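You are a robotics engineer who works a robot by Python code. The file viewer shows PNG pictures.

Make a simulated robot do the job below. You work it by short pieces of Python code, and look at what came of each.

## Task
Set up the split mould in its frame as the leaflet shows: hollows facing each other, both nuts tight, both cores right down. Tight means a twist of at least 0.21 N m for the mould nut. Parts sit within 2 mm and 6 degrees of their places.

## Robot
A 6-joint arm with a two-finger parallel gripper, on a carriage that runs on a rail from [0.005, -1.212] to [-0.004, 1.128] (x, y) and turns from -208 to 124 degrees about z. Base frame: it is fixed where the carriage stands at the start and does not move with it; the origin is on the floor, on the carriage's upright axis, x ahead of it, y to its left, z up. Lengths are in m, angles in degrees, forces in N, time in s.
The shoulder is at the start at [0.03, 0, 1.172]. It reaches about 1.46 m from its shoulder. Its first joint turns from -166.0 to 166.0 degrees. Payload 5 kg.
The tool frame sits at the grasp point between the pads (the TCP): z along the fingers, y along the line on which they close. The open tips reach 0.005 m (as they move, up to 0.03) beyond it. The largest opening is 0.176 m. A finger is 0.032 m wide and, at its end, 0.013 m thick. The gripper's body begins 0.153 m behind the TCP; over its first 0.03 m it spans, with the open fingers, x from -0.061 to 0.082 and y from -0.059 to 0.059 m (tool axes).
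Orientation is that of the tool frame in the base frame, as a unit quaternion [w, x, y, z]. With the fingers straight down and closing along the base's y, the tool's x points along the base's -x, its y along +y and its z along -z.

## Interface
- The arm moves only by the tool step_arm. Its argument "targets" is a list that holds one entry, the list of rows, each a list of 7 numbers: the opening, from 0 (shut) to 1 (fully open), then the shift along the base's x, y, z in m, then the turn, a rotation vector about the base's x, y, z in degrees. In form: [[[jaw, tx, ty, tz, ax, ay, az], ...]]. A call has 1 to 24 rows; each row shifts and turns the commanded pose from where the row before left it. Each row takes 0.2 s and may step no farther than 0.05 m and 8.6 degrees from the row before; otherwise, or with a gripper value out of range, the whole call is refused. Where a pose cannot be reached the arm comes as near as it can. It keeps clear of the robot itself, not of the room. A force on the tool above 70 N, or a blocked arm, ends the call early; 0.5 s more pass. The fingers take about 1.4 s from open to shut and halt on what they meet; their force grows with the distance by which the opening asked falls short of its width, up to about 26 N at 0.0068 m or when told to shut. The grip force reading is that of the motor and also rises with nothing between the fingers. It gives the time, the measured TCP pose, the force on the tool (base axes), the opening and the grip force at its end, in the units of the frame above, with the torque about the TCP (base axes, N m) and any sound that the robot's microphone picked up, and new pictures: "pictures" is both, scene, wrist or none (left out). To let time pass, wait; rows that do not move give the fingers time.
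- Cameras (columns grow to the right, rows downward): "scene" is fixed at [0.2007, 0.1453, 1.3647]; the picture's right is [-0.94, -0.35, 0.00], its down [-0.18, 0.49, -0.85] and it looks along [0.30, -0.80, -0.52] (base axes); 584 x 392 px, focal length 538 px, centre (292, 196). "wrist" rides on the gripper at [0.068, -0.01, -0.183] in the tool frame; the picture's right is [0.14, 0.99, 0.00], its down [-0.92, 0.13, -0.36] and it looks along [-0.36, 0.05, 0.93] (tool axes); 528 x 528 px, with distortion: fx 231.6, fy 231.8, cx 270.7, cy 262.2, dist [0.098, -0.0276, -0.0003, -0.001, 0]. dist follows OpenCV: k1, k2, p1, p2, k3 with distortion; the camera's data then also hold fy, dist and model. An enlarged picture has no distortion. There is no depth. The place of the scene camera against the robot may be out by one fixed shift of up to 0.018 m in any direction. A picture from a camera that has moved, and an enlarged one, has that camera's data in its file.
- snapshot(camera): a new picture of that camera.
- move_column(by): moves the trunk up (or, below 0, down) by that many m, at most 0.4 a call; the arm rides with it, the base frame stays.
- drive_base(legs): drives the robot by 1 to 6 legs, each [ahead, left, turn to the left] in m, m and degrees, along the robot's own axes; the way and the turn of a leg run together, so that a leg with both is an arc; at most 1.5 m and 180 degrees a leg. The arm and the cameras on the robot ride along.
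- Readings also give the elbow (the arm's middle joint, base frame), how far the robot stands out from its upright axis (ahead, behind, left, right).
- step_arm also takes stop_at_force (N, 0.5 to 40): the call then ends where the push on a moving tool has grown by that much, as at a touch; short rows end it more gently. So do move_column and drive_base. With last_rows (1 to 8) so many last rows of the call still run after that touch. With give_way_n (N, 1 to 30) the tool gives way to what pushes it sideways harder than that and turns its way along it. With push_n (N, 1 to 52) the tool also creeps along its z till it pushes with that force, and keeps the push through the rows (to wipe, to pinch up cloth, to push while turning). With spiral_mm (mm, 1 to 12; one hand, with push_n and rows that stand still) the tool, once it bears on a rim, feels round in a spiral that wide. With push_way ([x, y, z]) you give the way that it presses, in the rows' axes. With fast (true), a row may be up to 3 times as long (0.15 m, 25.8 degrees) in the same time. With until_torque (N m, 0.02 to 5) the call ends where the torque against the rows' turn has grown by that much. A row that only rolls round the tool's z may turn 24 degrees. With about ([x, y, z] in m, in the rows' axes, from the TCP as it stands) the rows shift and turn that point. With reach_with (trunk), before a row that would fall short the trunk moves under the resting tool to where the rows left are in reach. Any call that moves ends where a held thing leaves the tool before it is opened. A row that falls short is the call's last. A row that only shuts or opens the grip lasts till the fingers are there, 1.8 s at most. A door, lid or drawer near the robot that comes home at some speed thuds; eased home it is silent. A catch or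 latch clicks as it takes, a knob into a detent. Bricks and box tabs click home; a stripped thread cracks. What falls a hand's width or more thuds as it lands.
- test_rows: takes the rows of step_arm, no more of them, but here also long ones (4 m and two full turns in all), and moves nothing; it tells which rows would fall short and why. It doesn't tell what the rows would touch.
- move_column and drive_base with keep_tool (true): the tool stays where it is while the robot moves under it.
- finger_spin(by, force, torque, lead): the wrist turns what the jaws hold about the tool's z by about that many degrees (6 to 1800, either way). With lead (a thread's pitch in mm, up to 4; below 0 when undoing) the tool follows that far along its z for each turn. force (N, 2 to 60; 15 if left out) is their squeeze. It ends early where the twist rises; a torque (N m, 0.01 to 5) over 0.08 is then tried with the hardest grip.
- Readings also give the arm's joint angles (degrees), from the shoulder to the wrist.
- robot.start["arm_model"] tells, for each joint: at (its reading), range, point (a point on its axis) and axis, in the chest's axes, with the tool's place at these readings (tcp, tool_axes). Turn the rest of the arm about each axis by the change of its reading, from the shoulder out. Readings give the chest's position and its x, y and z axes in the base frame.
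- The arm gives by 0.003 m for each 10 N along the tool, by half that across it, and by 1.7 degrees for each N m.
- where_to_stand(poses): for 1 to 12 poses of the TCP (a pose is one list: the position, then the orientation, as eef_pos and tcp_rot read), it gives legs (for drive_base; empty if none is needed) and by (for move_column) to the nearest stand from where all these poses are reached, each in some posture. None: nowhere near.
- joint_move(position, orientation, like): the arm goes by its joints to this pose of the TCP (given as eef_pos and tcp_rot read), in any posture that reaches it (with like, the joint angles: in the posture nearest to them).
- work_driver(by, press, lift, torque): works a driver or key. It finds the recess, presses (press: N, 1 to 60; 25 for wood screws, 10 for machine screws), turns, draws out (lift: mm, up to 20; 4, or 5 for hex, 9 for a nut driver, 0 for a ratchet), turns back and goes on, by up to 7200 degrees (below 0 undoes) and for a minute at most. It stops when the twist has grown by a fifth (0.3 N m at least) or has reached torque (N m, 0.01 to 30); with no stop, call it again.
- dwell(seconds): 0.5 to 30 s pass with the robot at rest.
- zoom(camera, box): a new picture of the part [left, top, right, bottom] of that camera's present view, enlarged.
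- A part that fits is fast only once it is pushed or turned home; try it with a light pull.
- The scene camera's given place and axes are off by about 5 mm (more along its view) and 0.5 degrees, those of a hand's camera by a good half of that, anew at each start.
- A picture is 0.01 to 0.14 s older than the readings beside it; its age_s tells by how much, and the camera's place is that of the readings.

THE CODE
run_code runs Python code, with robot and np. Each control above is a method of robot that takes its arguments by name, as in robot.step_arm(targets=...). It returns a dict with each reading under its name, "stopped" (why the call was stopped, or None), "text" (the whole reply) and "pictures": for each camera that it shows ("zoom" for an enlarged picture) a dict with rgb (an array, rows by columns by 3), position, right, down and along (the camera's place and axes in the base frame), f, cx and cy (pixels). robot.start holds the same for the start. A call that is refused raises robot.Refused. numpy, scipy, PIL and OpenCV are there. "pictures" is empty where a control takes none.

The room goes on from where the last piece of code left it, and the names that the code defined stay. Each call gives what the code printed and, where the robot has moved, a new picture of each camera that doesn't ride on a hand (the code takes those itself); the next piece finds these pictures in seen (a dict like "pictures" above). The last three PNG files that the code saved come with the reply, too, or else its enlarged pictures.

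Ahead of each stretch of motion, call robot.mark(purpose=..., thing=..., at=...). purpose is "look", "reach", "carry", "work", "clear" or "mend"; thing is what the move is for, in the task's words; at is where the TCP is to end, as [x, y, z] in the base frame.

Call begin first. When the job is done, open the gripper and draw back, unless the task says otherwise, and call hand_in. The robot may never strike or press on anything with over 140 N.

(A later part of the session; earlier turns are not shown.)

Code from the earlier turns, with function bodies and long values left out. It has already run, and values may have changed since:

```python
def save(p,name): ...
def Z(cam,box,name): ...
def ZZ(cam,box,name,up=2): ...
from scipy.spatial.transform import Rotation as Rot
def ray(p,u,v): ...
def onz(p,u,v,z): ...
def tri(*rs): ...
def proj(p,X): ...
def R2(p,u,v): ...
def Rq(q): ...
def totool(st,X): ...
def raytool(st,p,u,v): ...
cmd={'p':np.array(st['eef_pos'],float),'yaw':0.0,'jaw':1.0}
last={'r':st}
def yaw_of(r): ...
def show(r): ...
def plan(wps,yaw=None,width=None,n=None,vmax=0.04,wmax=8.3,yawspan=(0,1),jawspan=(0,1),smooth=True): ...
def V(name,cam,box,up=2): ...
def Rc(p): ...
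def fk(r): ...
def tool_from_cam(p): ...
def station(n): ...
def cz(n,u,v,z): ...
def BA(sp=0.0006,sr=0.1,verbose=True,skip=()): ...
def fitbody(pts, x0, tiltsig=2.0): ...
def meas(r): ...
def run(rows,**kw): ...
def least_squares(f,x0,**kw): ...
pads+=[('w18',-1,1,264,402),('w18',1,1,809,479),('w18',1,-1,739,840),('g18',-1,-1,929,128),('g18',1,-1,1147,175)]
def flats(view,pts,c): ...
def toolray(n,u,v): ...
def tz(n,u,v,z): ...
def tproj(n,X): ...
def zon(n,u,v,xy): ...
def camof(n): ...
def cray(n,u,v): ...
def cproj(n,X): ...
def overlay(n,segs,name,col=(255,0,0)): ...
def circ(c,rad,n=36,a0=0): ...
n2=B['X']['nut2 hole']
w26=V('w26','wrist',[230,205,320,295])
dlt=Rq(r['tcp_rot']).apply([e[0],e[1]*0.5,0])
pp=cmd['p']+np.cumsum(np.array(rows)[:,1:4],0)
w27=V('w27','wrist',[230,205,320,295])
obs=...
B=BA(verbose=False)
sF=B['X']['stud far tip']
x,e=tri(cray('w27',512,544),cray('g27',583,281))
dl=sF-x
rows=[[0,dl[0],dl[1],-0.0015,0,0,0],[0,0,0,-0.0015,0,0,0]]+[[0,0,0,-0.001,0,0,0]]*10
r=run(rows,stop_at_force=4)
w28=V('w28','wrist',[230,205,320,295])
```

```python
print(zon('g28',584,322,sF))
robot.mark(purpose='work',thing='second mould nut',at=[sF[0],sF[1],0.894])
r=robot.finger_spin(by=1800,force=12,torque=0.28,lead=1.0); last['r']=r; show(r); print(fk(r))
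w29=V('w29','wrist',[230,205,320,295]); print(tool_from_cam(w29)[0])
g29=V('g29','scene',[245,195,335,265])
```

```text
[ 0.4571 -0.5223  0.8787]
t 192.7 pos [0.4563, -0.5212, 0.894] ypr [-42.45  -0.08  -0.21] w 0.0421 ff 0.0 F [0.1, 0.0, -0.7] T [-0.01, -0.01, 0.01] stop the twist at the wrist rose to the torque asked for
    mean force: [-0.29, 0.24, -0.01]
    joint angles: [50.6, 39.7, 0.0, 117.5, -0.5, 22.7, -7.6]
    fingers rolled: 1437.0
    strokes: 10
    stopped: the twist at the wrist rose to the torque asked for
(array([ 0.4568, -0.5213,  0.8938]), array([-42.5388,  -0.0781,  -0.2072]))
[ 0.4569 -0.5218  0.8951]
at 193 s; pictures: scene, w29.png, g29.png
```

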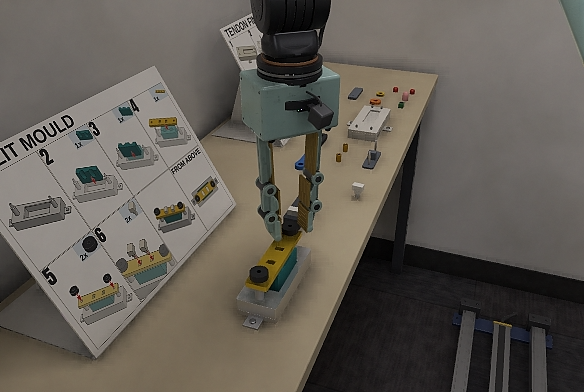

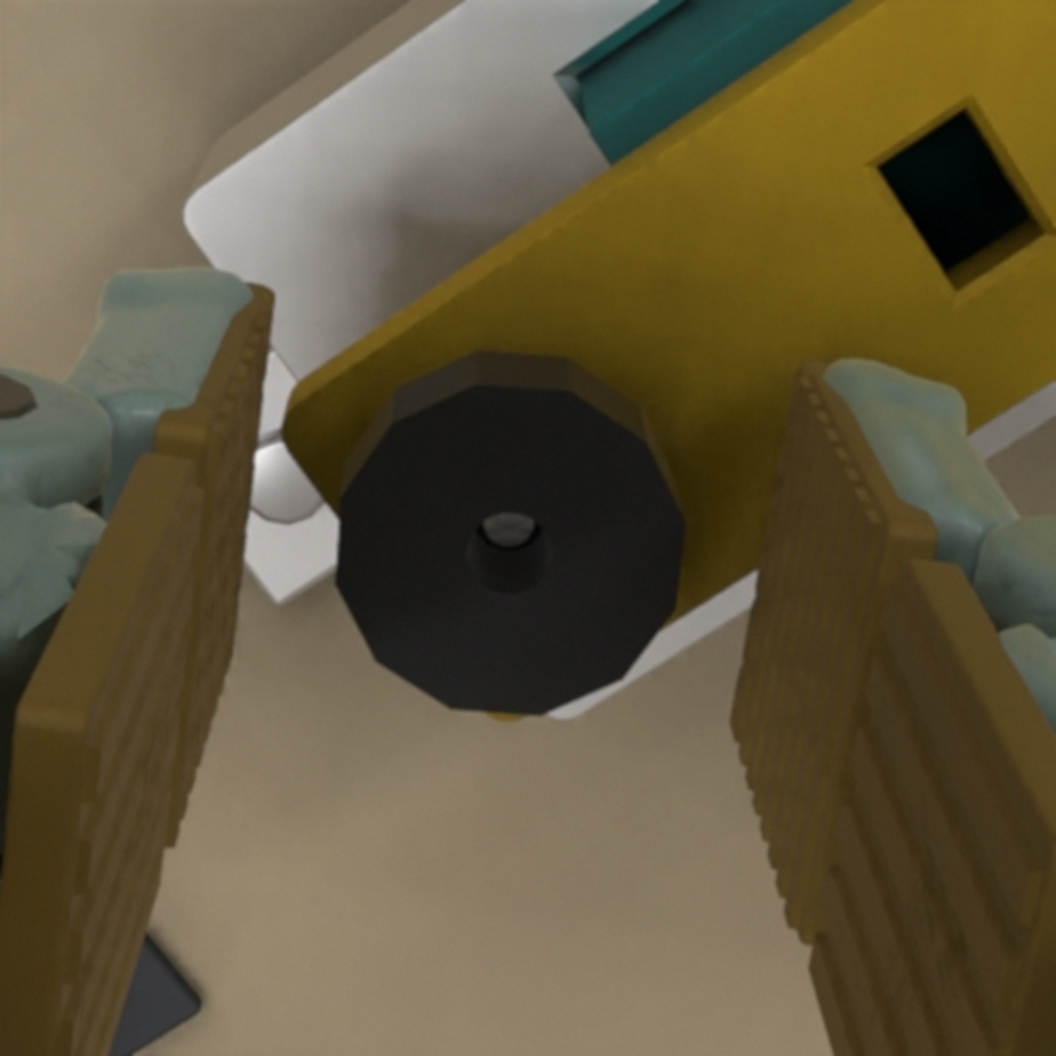

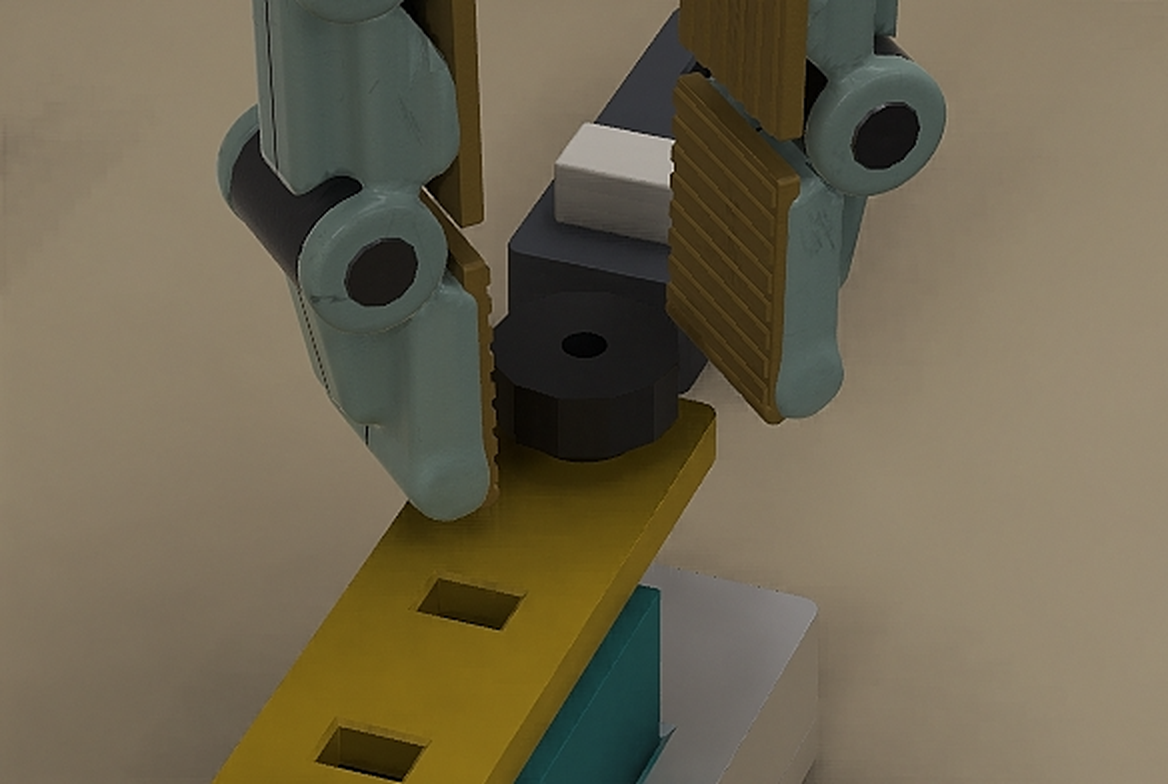

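```python
print(zon('g29',584,345,sF))
cmd['p']=np.array([0.4572,-0.5213,0.8943]); cmd['yaw']=-42.5; cmd['jaw']=0.0421/0.176
j=cmd['jaw']
def corepose(k):
    c=np.array([B['X'][k+' '+s] for s in ('-x-y','+x-y','+x+y','-x+y')]); d=c[1]+c[2]-c[0]-c[3]; e=c[2]+c[3]-c[0]-c[1]
    return c.mean(0),np.degrees(np.arctan2(d[1],d[0])),np.degrees(np.arctan2(-e[0],e[1]))
c1=corepose('core1');print(c1,corepose('core2'))
robot.mark(purpose='clear',thing='second mould nut',at=[0.4572,-0.5213,0.918])
r=run([[j,0,0,0.010,0,0,0],[j,0,0,0.014,0,0,0]])
robot.mark(purpose='reach',thing='first core',at=[c1[0][0],c1[0][1],0.853])
rr=plan([[0.460,-0.535,0.928],[c1[0][0]+0.0006,c1[0][1]+0.0002,0.92],[c1[0][0]+0.0006,c1[0][1]+0.0002,0.875]],yaw=-89.5,width=0.034,vmax=0.032,yawspan=(0,0.85))
r=run(rr)
w30=V('w30','wrist',[230,195,320,285]); print(tool_from_cam(w30)[0])
w30b=V('w30b','wrist',[180,80,400,300])
g30=V('g30','scene',[260,170,350,240])
```

```text
[ 0.4571 -0.5223  0.8748]
(array([ 0.4923, -0.6348,  0.833 ]), np.float64(0.4151285741622071), np.float64(1.3625651515189454)) (array([ 0.4065, -0.7689,  0.8299]), np.float64(-6.208714521003983), np.float64(-5.320557269715693))
t 193.6 pos [0.4575, -0.5224, 0.9178] ypr [-42.45  -0.19  -0.17] w 0.0421 ff 0.1 F [0.3, 0.1, -0.8] T [0.04, 0.07, 0.02] stop None
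    joint angles: [50.6, 37.7, 0.0, 117.2, -0.4, 24.8, -7.7]
    joints allow a turn about the tool's z of: [180.0, -160.0]
    cmd [ 0.4572 -0.5213  0.9183] -42.5 fk [ 0.4577 -0.5221  0.9185]
t 195.5 pos [0.4918, -0.6342, 0.8746] ypr [-89.84   0.08  -0.24] w 0.0329 ff 0.0 F [-0.5, -0.7, -0.7] T [0.02, -0.01, 0.02] stop None
    joint angles: [53.8, 46.6, 0.0, 102.0, -0.5, 31.6, 36.4]
    joints allow a turn about the tool's z of: [130.0, -210.0]
    cmd [ 0.4929 -0.6346  0.875 ] -89.5 fk [ 0.4925 -0.6344  0.8745]
[ 0.4937 -0.6355  0.8745]
at 196 s; pictures: scene, w30.png, w30b.png, g30.png
```

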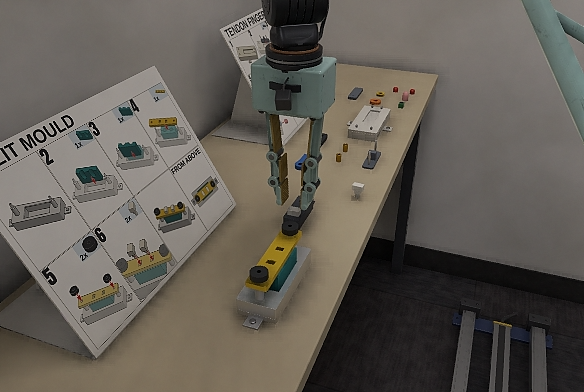

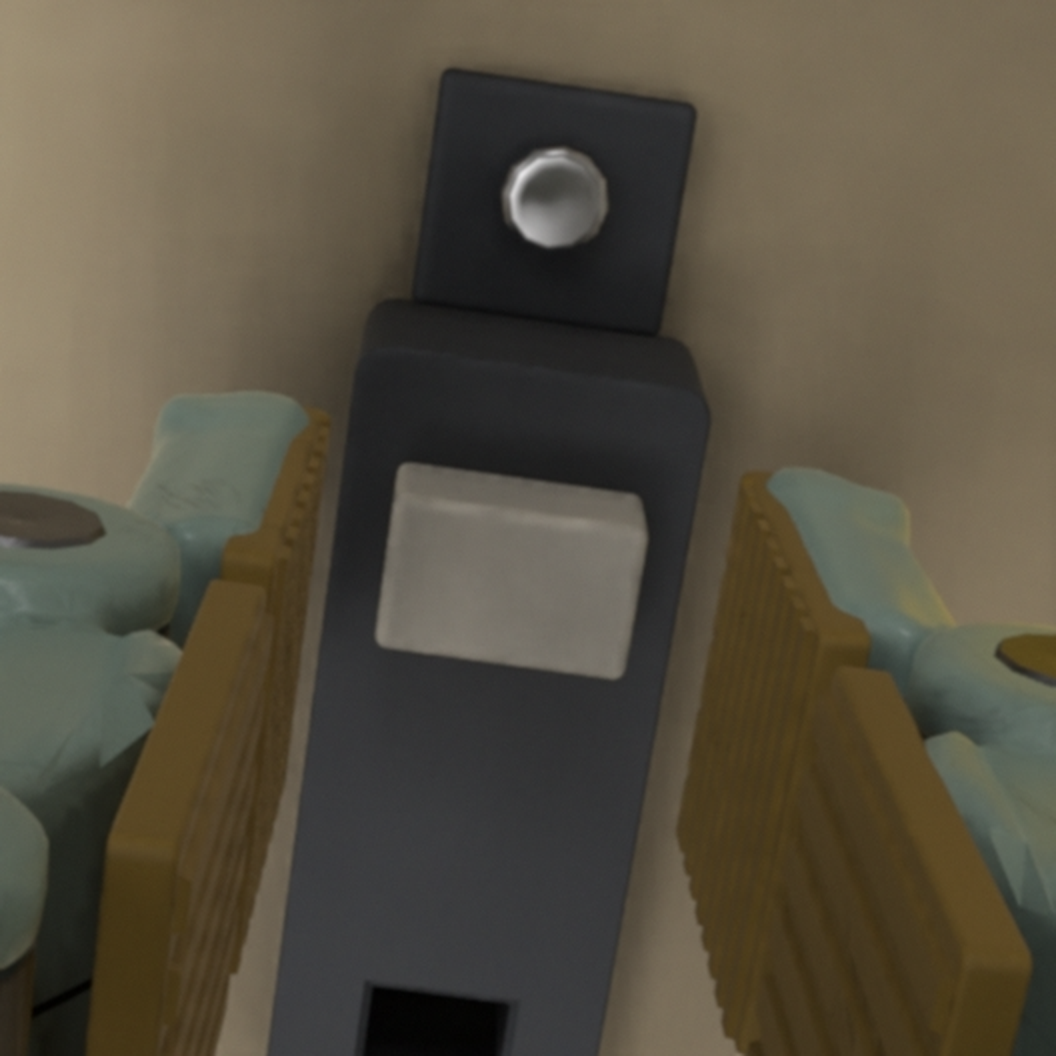

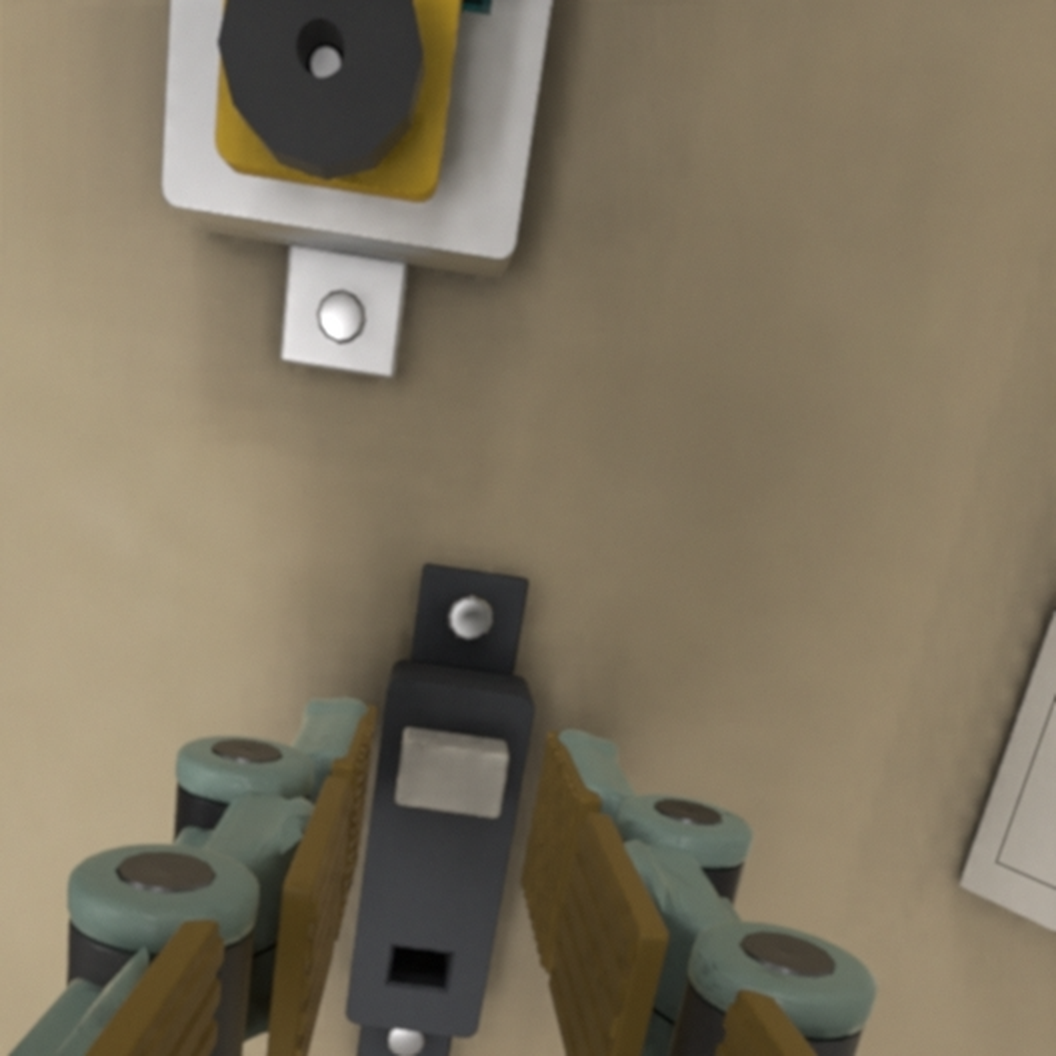

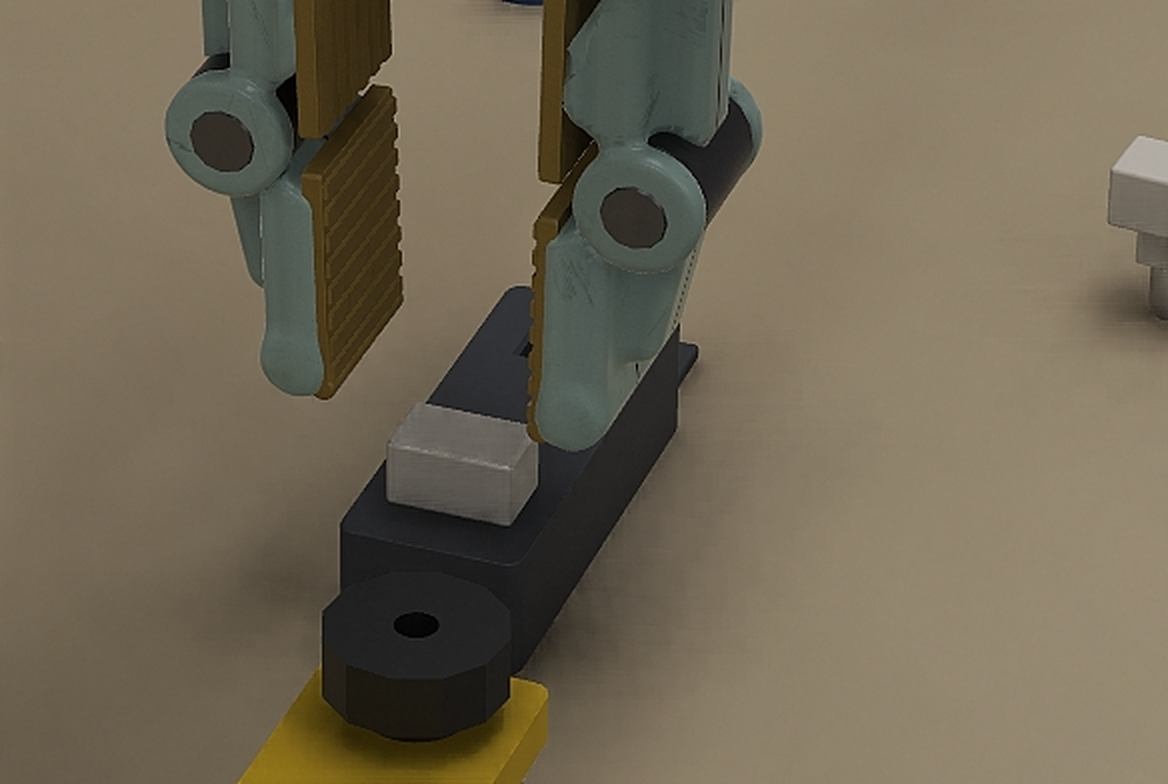

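```python
obs+=[('holder screw','w30',555,199),('screw far','w30b',341,315),('stud far tip','w30b',325,61),('core1 -x-y','w30',376,645),('core1 +x-y','w30',622,680)]
pads+=[('w30',-1,1,331,413),('w30',1,1,744,472),('w30',1,-1,677,833),('g30',1,1,329,399),('g30',1,-1,404,301),('g30',-1,1,528,439)]
B=BA(verbose=False); c1=corepose('core1');print(c1)
Q=np.array([cz('w30',u,v,0.833) for u,v in ((374,646),(624,681),(649,531),(391,497))]);print(Q,Q.mean(0)); d=Q[1]+Q[2]-Q[0]-Q[3]; yc=np.degrees(np.arctan2(d[1],d[0]));print(yc)
print(zon('g30',511,526,Q[3]))
cc=Q.mean(0)
rows=plan([[cc[0]+0.0006,cc[1]+0.0002,0.8535]],yaw=yc-90+0.2,width=0.028,vmax=0.009)+[[0,0,0,0,0,0,0]]
r=run(rows)
w31=V('w31','wrist',[230,205,320,295]); print(tool_from_cam(w31)[0])
g31=V('g31','scene',[260,170,350,240])
```

```text
cost 156.5 rms 0.62 mount [ 0.65 -2.38  0.08] [ 0.08 -0.13 -0.27] scene [-2.77  2.74 -4.75] [-0.4  -0.07  0.58]
192.7 [ 0.4567 -0.5214  0.8943] [ 0.  0. -0.] [-0.  0.  0.] w 0.0421 tip 0.029
195.5 [ 0.4924 -0.6347  0.8746] [-0.22 -0.05  0.1 ] [ 0.   -0.01  0.01] w 0.0329 tip 0.0292
  big ('core1 -x+y', 'wb', 639, 657) [-1.2 -2.5]
(array([ 0.4923, -0.6348,  0.8329]), np.float64(0.3081998305688622), np.float64(1.4780196776011287))
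[[ 0.4816 -0.6418  0.833 ]
 [ 0.5035 -0.6417  0.833 ]
 [ 0.5034 -0.6281  0.833 ]
 [ 0.4812 -0.6284  0.833 ]] [ 0.4924 -0.635   0.833 ]
0.415208193004311
[ 0.4814 -0.6283  0.8214]
t 197.2 pos [0.4919, -0.6345, 0.8535] ypr [-89.84  -0.32  -0.16] w 0.0222 ff 25.7 F [-0.4, -0.5, -0.1] T [0.02, -0.02, 0.01] stop None
    joint angles: [53.8, 48.0, 0.0, 102.2, -0.8, 29.6, 36.6]
    joints allow a turn about the tool's z of: [130.0, -210.0]
    cmd [ 0.493  -0.6348  0.8535] -89.38 fk [ 0.4928 -0.6361  0.8543]
[ 0.4924 -0.6363  0.8542]
at 197 s; pictures: scene, w31.png, g31.png
```

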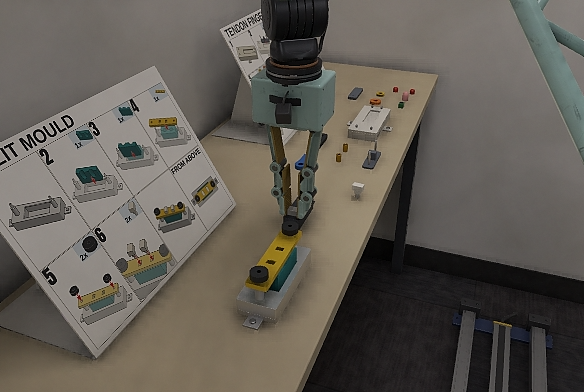

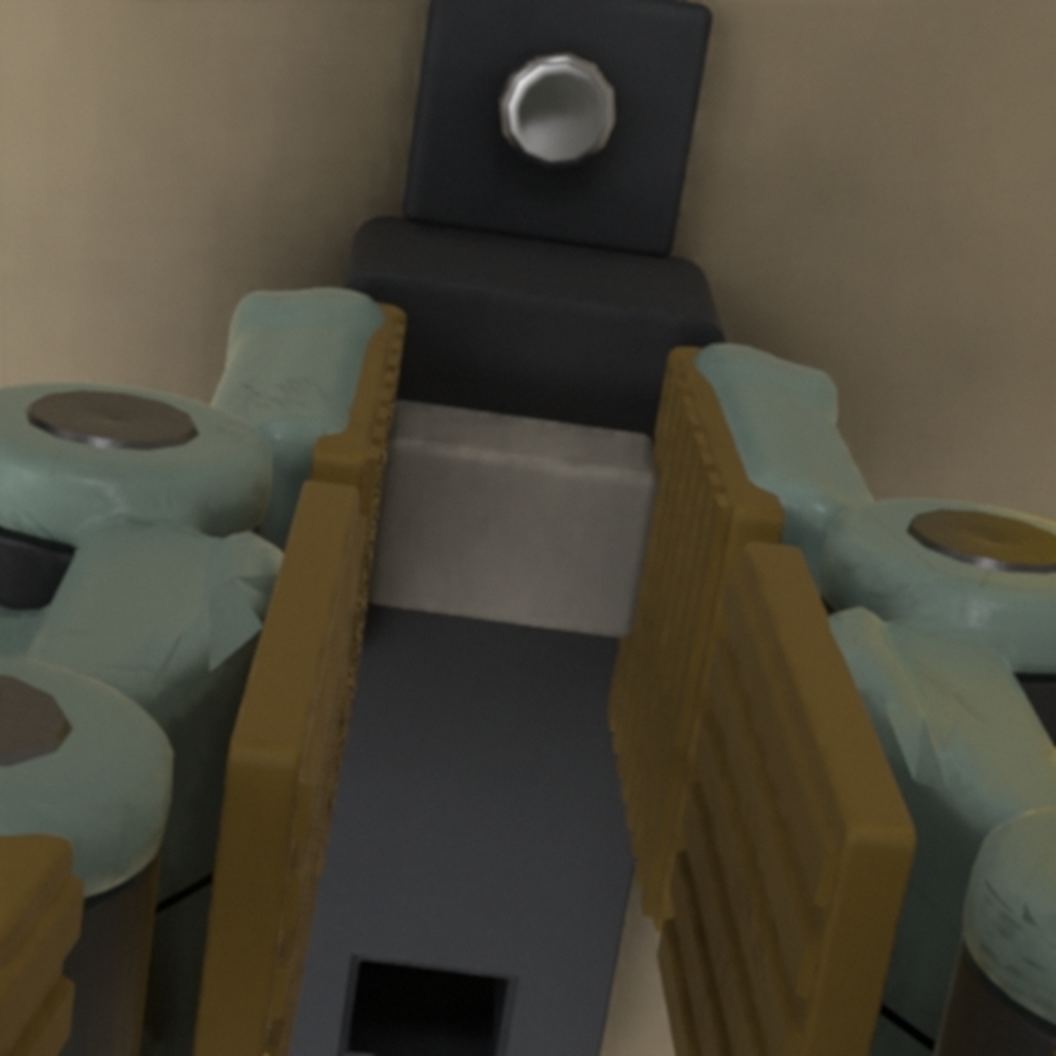

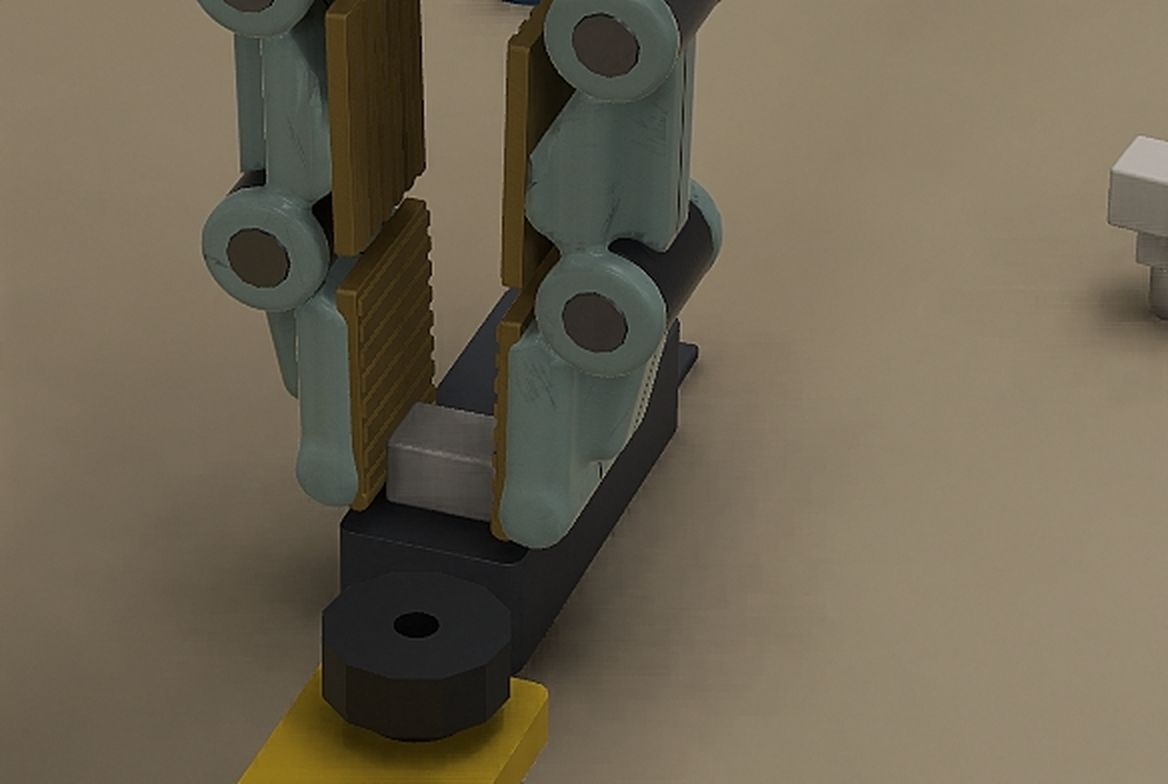

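```python
slot={s_:np.mean([B['X'][s_+' '+k] for k in 'abcd'],0) for s_ in 'SN'}; print(slot)
e=np.mean([tz('w31',u,v,0.021) for u,v in ((371,604),(630,638),(656,476),(389,438))],0); print(e)
tg=slot['S'][:2]+[0.0005,0.0002-e[0]]
robot.mark(purpose='carry',thing='first core',at=[tg[0],tg[1],0.892])
up=[[0,0,0,dz,0,0,0] for dz in (0.004,0.008,0.012,0.016)]
p0=cmd['p'].copy(); cmd['p']=p0+[0,0,0.04]
rr=plan([[p0[0],p0[1],0.965],[tg[0],tg[1],0.968],[tg[0],tg[1],0.9165]],yaw=-89.4,vmax=0.032)
pp=cmd['p']+np.cumsum(np.array(rr)[:,1:4],0); print(pp-[0,0,0.052]); cmd['p']=p0
r=run(up+rr)
w32=V('w32','wrist',[215,170,335,290]); print(tool_from_cam(w32)[0])
g32=V('g32','scene',[235,205,325,275])
```

```text
{'S': array([ 0.4573, -0.4785,  0.8595]), 'N': array([ 0.4571, -0.4426,  0.8594])}
[ 0.0007 -0.0001  0.021 ]
[[ 0.493  -0.6348  0.8573]
 [ 0.4927 -0.6336  0.8789]
 [ 0.49   -0.6214  0.901 ]
 [ 0.484  -0.5949  0.9109]
 [ 0.4773 -0.5653  0.9143]
 [ 0.4705 -0.5354  0.9144]
 [ 0.4641 -0.5072  0.9114]
 [ 0.459  -0.4845  0.9007]
 [ 0.4578 -0.479   0.8803]
 [ 0.4578 -0.479   0.8645]]
t 200.5 pos [0.4571, -0.4806, 0.9166] ypr [-89.84   0.    -0.32] w 0.0222 ff 26.0 F [0.4, 0.2, 0.4] T [-0.01, -0.07, 0.01] stop None
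    joint angles: [48.1, 36.5, 0.0, 121.2, -0.6, 22.5, 42.2]
    joints allow a turn about the tool's z of: [130.0, -210.0]
    cmd [ 0.4578 -0.479   0.9165] -89.4 fk [ 0.457  -0.478   0.9162]
[ 0.4585 -0.4793  0.9172]
at 200 s; pictures: scene, w32.png, g32.png
```

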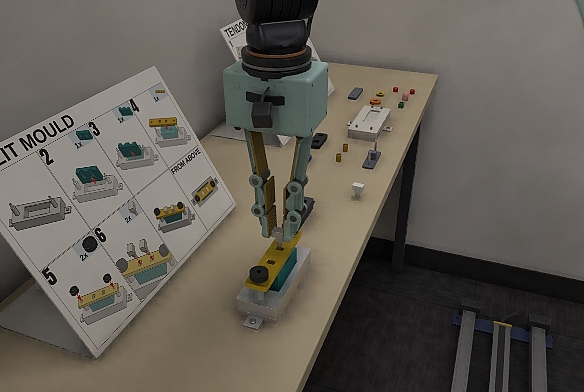

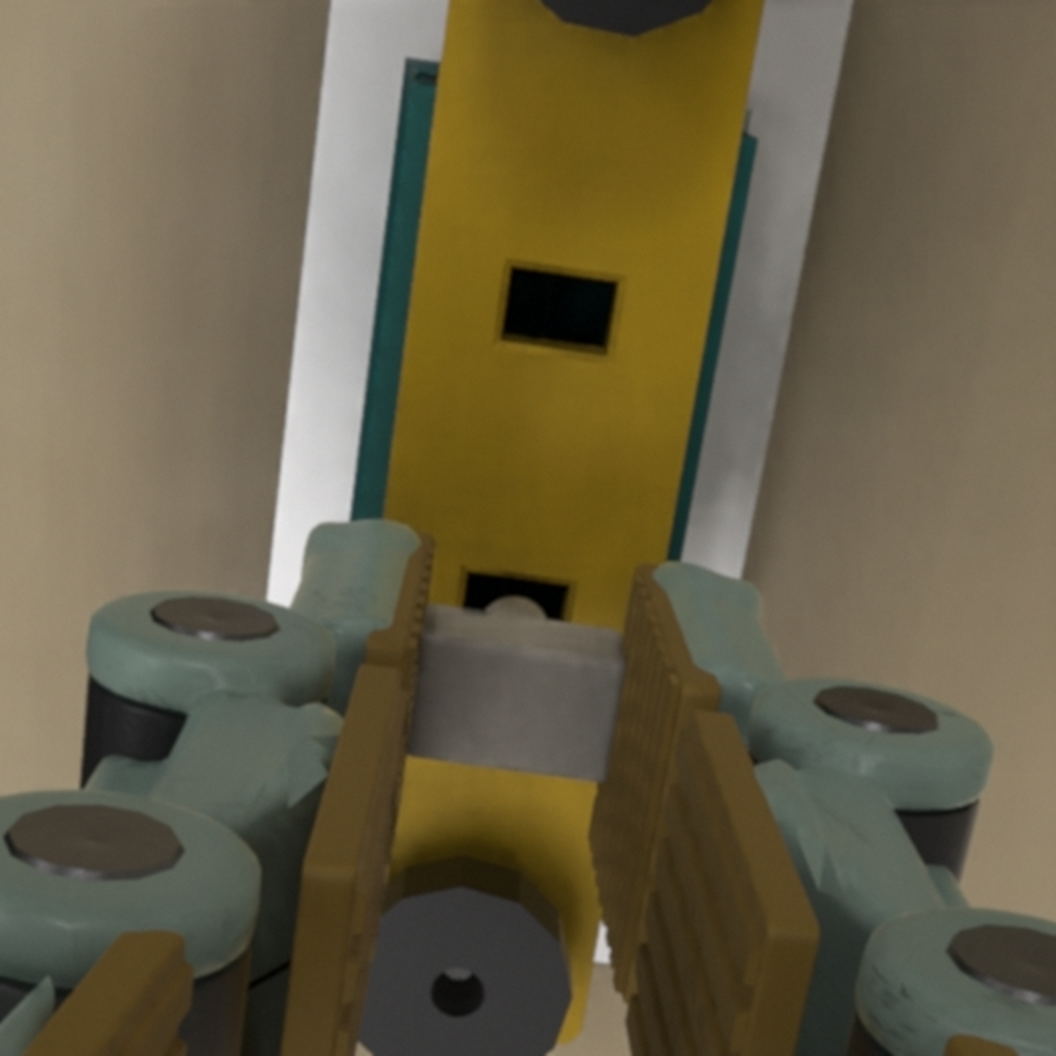

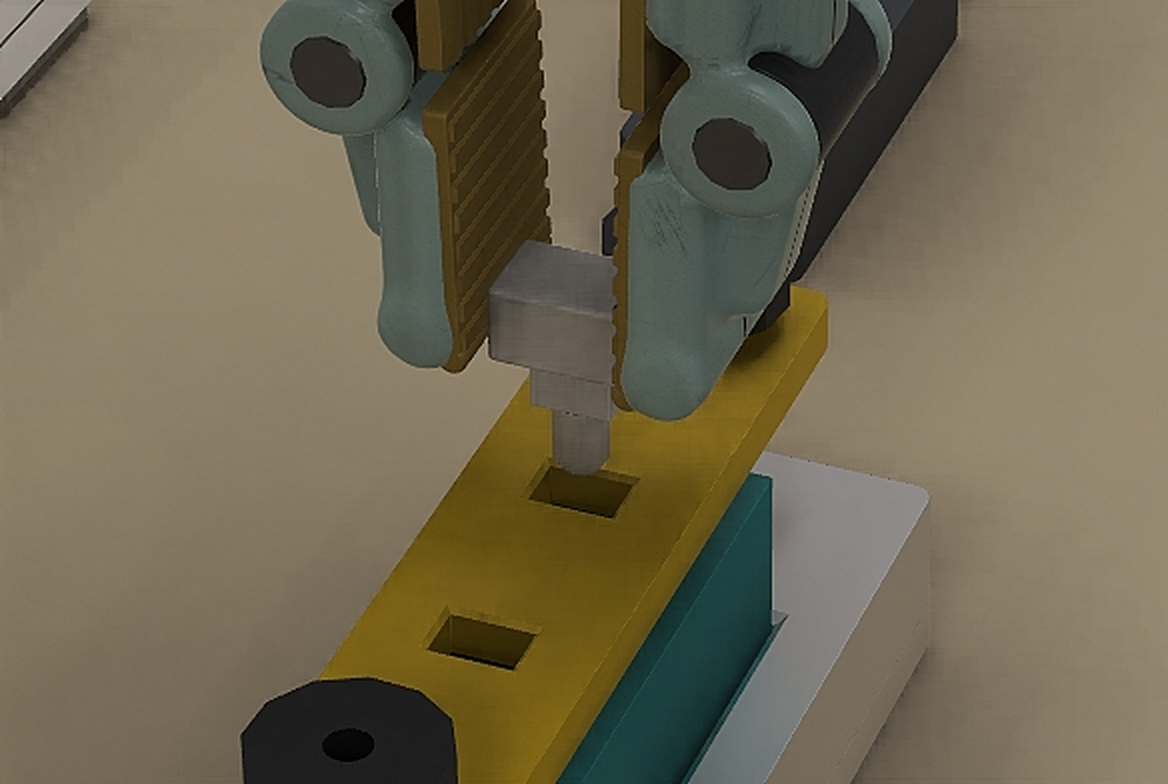

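```python
obs+=[('N c','w32',505,256),('N d','w32',629,275),('N a','w32',614,360),('N b','w32',494,344),('S c','w32',460,564),('S d','w32',577,581),('pocket -x+y','w32',405,58),('pocket +x+y','w32',752,108),('H1 +x+y','w32',758,138),('nutS top','w32',457,992),('nutS top','g30',416,625)]
B=BA(verbose=False)
slot={s_:np.mean([B['X'][s_+' '+k] for k in 'abcd'],0) for s_ in 'SN'}; print(slot)
a,b=0.0109,0.0069
hc=fitbody([((-a,-b,0),'w32',409,755),((a,-b,0),'w32',604,781),((a,b,-0.012),'w32',624,631),((-a,b,-0.012),'w32',428,604),((a,b,0),'g32',490,291),((a,-b,0),'g32',526,241),((a,b,-0.012),'g32',490,359),((0.006,0.004,-0.020),'g32',531,404),((-0.006,0.004,-0.020),'g32',609,420)],[0.4573,-0.4785,0.895,0],tiltsig=0.3)
print(hc[:3]+Rot.from_rotvec(np.radians([hc[4],hc[5],0])).apply([0,0,-0.025])-slot['S'])
overlay('g32',[circ([hc[0],hc[1],hc[2]-0.028],0.004,24)],'o.png')
```

```text
cost 166.8 rms 0.64 mount [ 0.56 -2.42  0.1 ] [ 0.07 -0.11 -0.27] scene [-2.59  2.87 -4.72] [-0.41 -0.06  0.57]
197.2 [ 0.4924 -0.6357  0.854 ] [0. 0. 0.] [ 0.  0. -0.] w 0.0222 tip 0.029
200.5 [ 0.4576 -0.4794  0.9165] [ 0.05 -0.1  -0.19] [ 0.01 -0.01  0.02] w 0.0222 tip 0.029
  big ('core1 -x+y', 'wb', 639, 657) [-1.2 -2.5]
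  big ('N d', 'w21b', 510, 519) [-2.5  0.5]
{'S': array([ 0.4573, -0.4785,  0.8595]), 'N': array([ 0.4572, -0.4423,  0.8594])}
fit [ 0.4575 -0.4793  0.894   0.2185 -0.3708 -0.241 ] res [-4.4  1.6  2.9  3.7 -1.4 -0.7 -2.  -1.7 -3.7 -0.9 -1.2 -4.7 -2.2  3.1
 -1.3  1.3  1.7  3.8]
[ 0.0003 -0.0009  0.0094]
at 200 s; pictures: o.png
```

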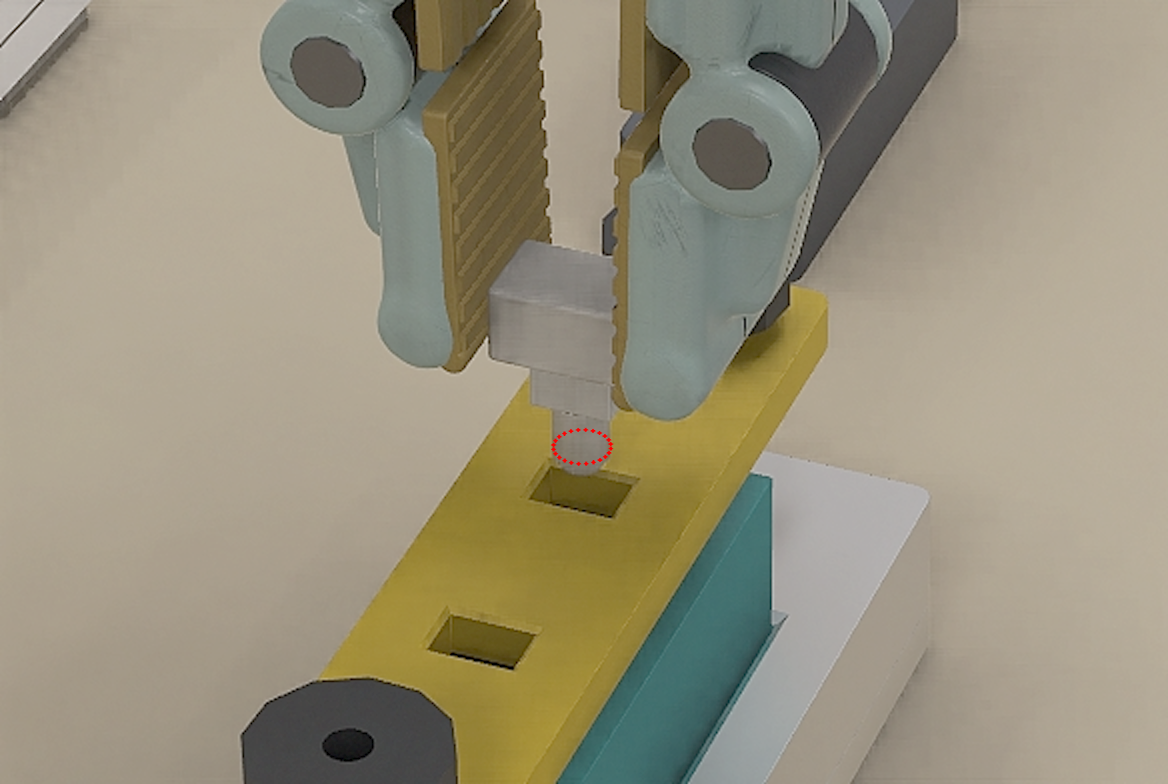

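```python
rows=[[0,-0.0003,0.0007,-0.0015,0,0,0],[0,0,0,-0.002,0,0,0],[0,0,0,-0.002,0,0,0]]+[[0,0,0,-0.0025,0,0,0]]*9
r=run(rows,stop_at_force=7)
w33=V('w33','wrist',[215,170,335,290]); print(tool_from_cam(w33)[0])
g33=V('g33','scene',[235,205,325,275])
```

```text
t 203.5 pos [0.4573, -0.4783, 0.8934] ypr [-89.84   0.    -0.32] w 0.0222 ff 25.4 F [0.4, -0.6, 0.8] T [-0.01, 0.0, 0.0] stop stopped in row 12: the force on the tool changed by as much as was asked; the commanded pose now lies on the row's line, as far along as the tool got
    joint angles: [48.1, 38.5, 0.0, 121.5, -0.6, 20.1, 42.2]
    joints allow a turn about the tool's z of: [130.0, -210.0]
    stopped in row 12: the force on the tool changed by as much as was asked; the commanded pose now lies on the row's line, as far along as the tool got
    cmd [ 0.4575 -0.4783  0.893 ] -89.4 fk [ 0.4579 -0.4786  0.8926]
[ 0.459  -0.4791  0.8933]
at 204 s; pictures: scene, w33.png, g33.png
```

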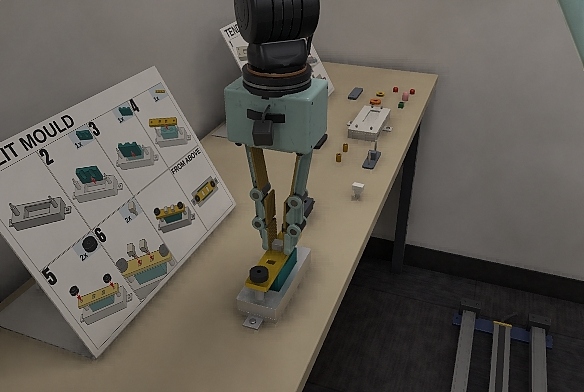

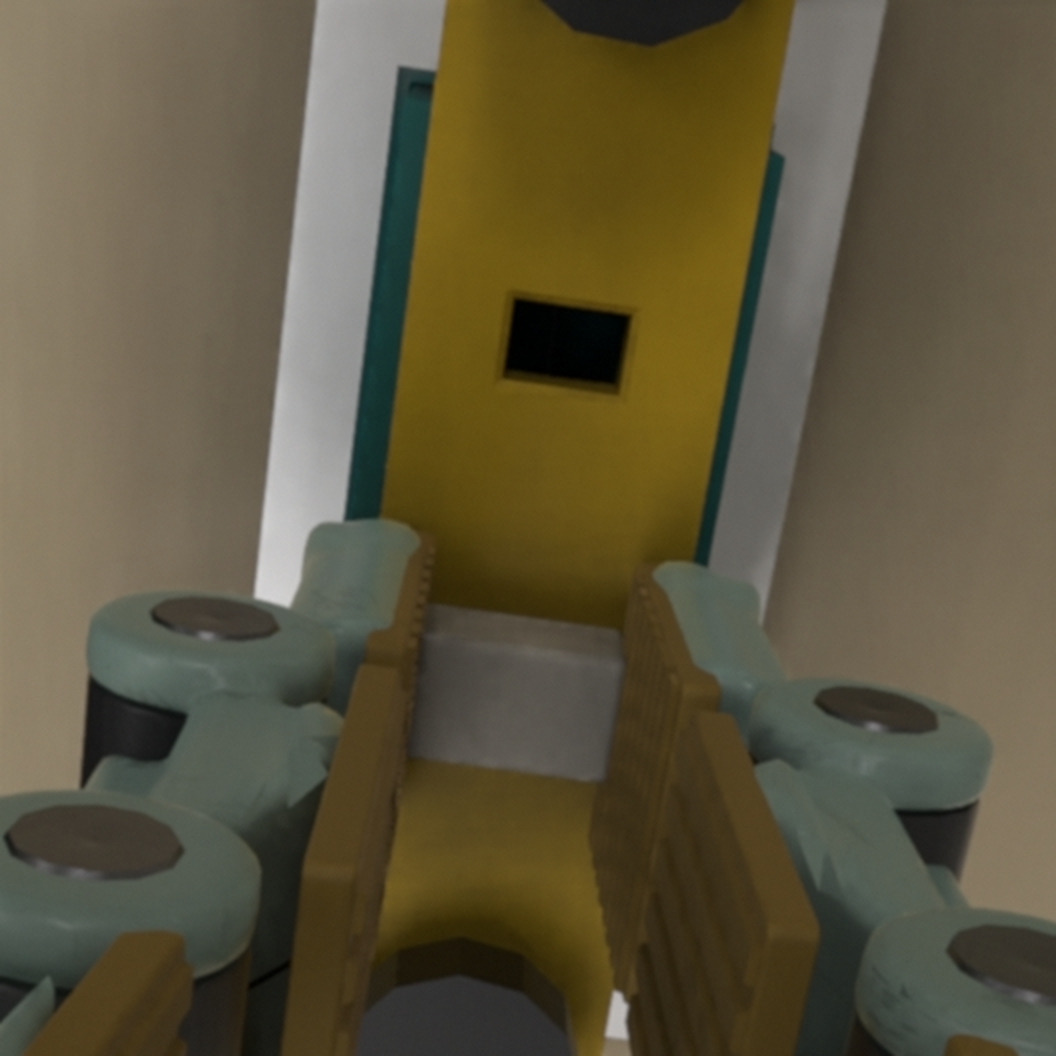

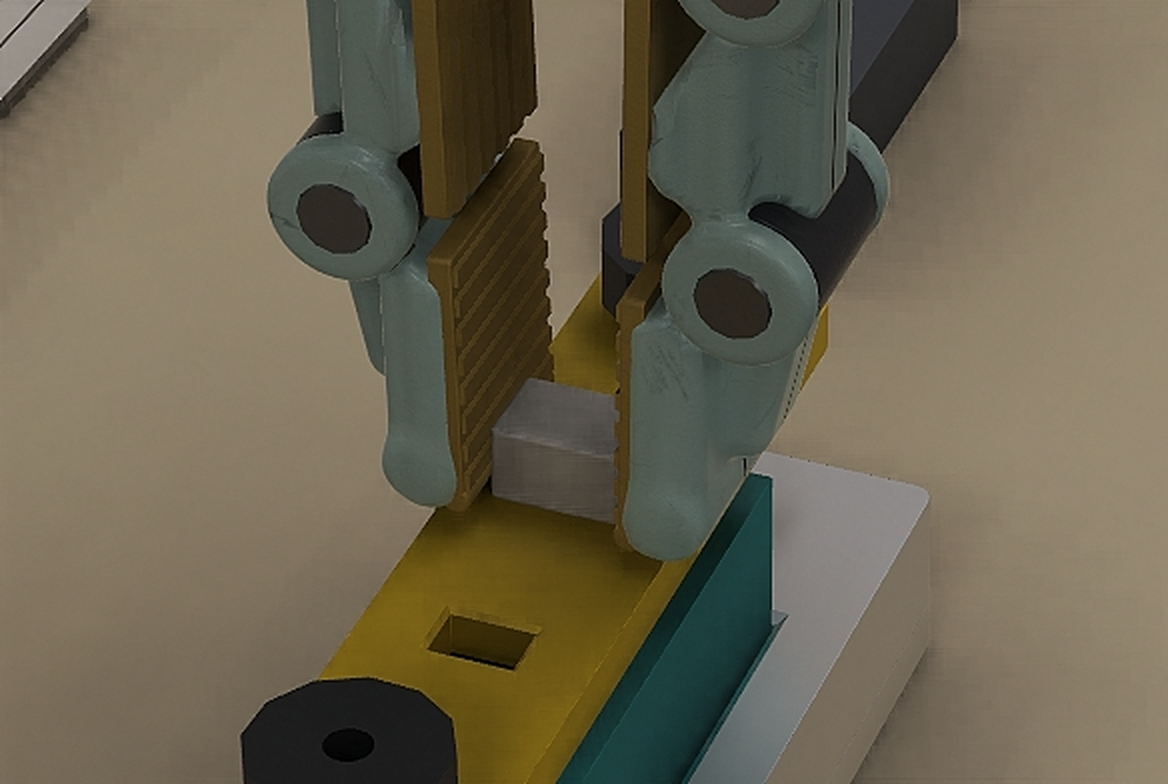

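```python
zb=zon('g33',494,497,slot['S']+[0.0108,0.0068,0]); print(zb); assert zb[2]<0.8605
c2=corepose('core2'); print(c2)
Q=np.array([cz('w25c',u,v,0.830) for u,v in ((599,306),(422,573),(585,711),(765,450))]);cc=Q.mean(0); d=Q[1]+Q[2]-Q[0]-Q[3]; yc=np.degrees(np.arctan2(d[1],d[0]));print(Q,cc,yc)
j=0.031/0.176
robot.mark(purpose='clear',thing='first core',at=[0.4575,-0.4783,0.919])
r=run([[j,0,0,0,0,0,0],[j,0,0,0.010,0,0,0],[j,0,0,0.016,0,0,0]])
robot.mark(purpose='reach',thing='second core',at=[cc[0],cc[1],0.8505])
rr=plan([[0.454,-0.50,0.94],[cc[0]+0.0004,cc[1]+0.0004,0.935],[cc[0]+0.0004,cc[1]+0.0004,0.876]],yaw=yc-90+0.4,width=0.038,vmax=0.042)
pp=cmd['p']+np.cumsum(np.array(rr)[:,1:4],0); print(pp-[0,0,0.03])
r=run(rr)
w34=V('w34','wrist',[230,195,320,285]); print(tool_from_cam(w34)[0])
w34b=V('w34b','wrist',[220,60,440,280])
g34=V('g34','scene',[230,215,320,305])
```

```text
[ 0.4677 -0.4719  0.8597]
(array([ 0.4065, -0.7689,  0.8298]), np.float64(-6.19797408212047), np.float64(-5.314167539413732))
[[ 0.3952 -0.7749  0.83  ]
 [ 0.4168 -0.777   0.83  ]
 [ 0.4183 -0.7633  0.83  ]
 [ 0.3965 -0.7613  0.83  ]] [ 0.4067 -0.7691  0.83  ] -5.49548574710021
t 205.0 pos [0.4577, -0.4789, 0.918] ypr [-89.84  -0.08  -0.24] w 0.031 ff 0.0 F [0.9, 0.0, 0.7] T [0.04, 0.05, 0.01] stop None
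    joint angles: [48.1, 36.3, 0.0, 121.2, -0.6, 22.6, 42.2]
    joints allow a turn about the tool's z of: [130.0, -210.0]
    cmd [ 0.4575 -0.4783  0.919 ] -89.4 fk [ 0.4577 -0.4786  0.9184]
[[ 0.4547 -0.4953  0.9017]
 [ 0.4497 -0.5242  0.9064]
 [ 0.4436 -0.5594  0.9078]
 [ 0.4368 -0.5987  0.908 ]
 [ 0.4296 -0.64    0.9074]
 [ 0.4224 -0.6813  0.9057]
 [ 0.4155 -0.7203  0.9012]
 [ 0.4097 -0.754   0.8914]
 [ 0.4071 -0.7687  0.8676]
 [ 0.4071 -0.7687  0.846 ]]
t 207.5 pos [0.4056, -0.7697, 0.8759] ypr [-95.43   0.08  -0.08] w 0.0366 ff 0.0 F [0.3, 0.5, 0.1] T [-0.09, 0.0, -0.03] stop None
    joint angles: [64.0, 50.6, 0.0, 91.1, 0.0, 38.5, 31.4]
    joints allow a turn about the tool's z of: [140.0, -200.0]
    cmd [ 0.4071 -0.7687  0.876 ] -95.1 fk [ 0.4051 -0.7691  0.8753]
[ 0.4061 -0.7687  0.8762]
at 207 s; pictures: scene, w34.png, w34b.png, g34.png
```

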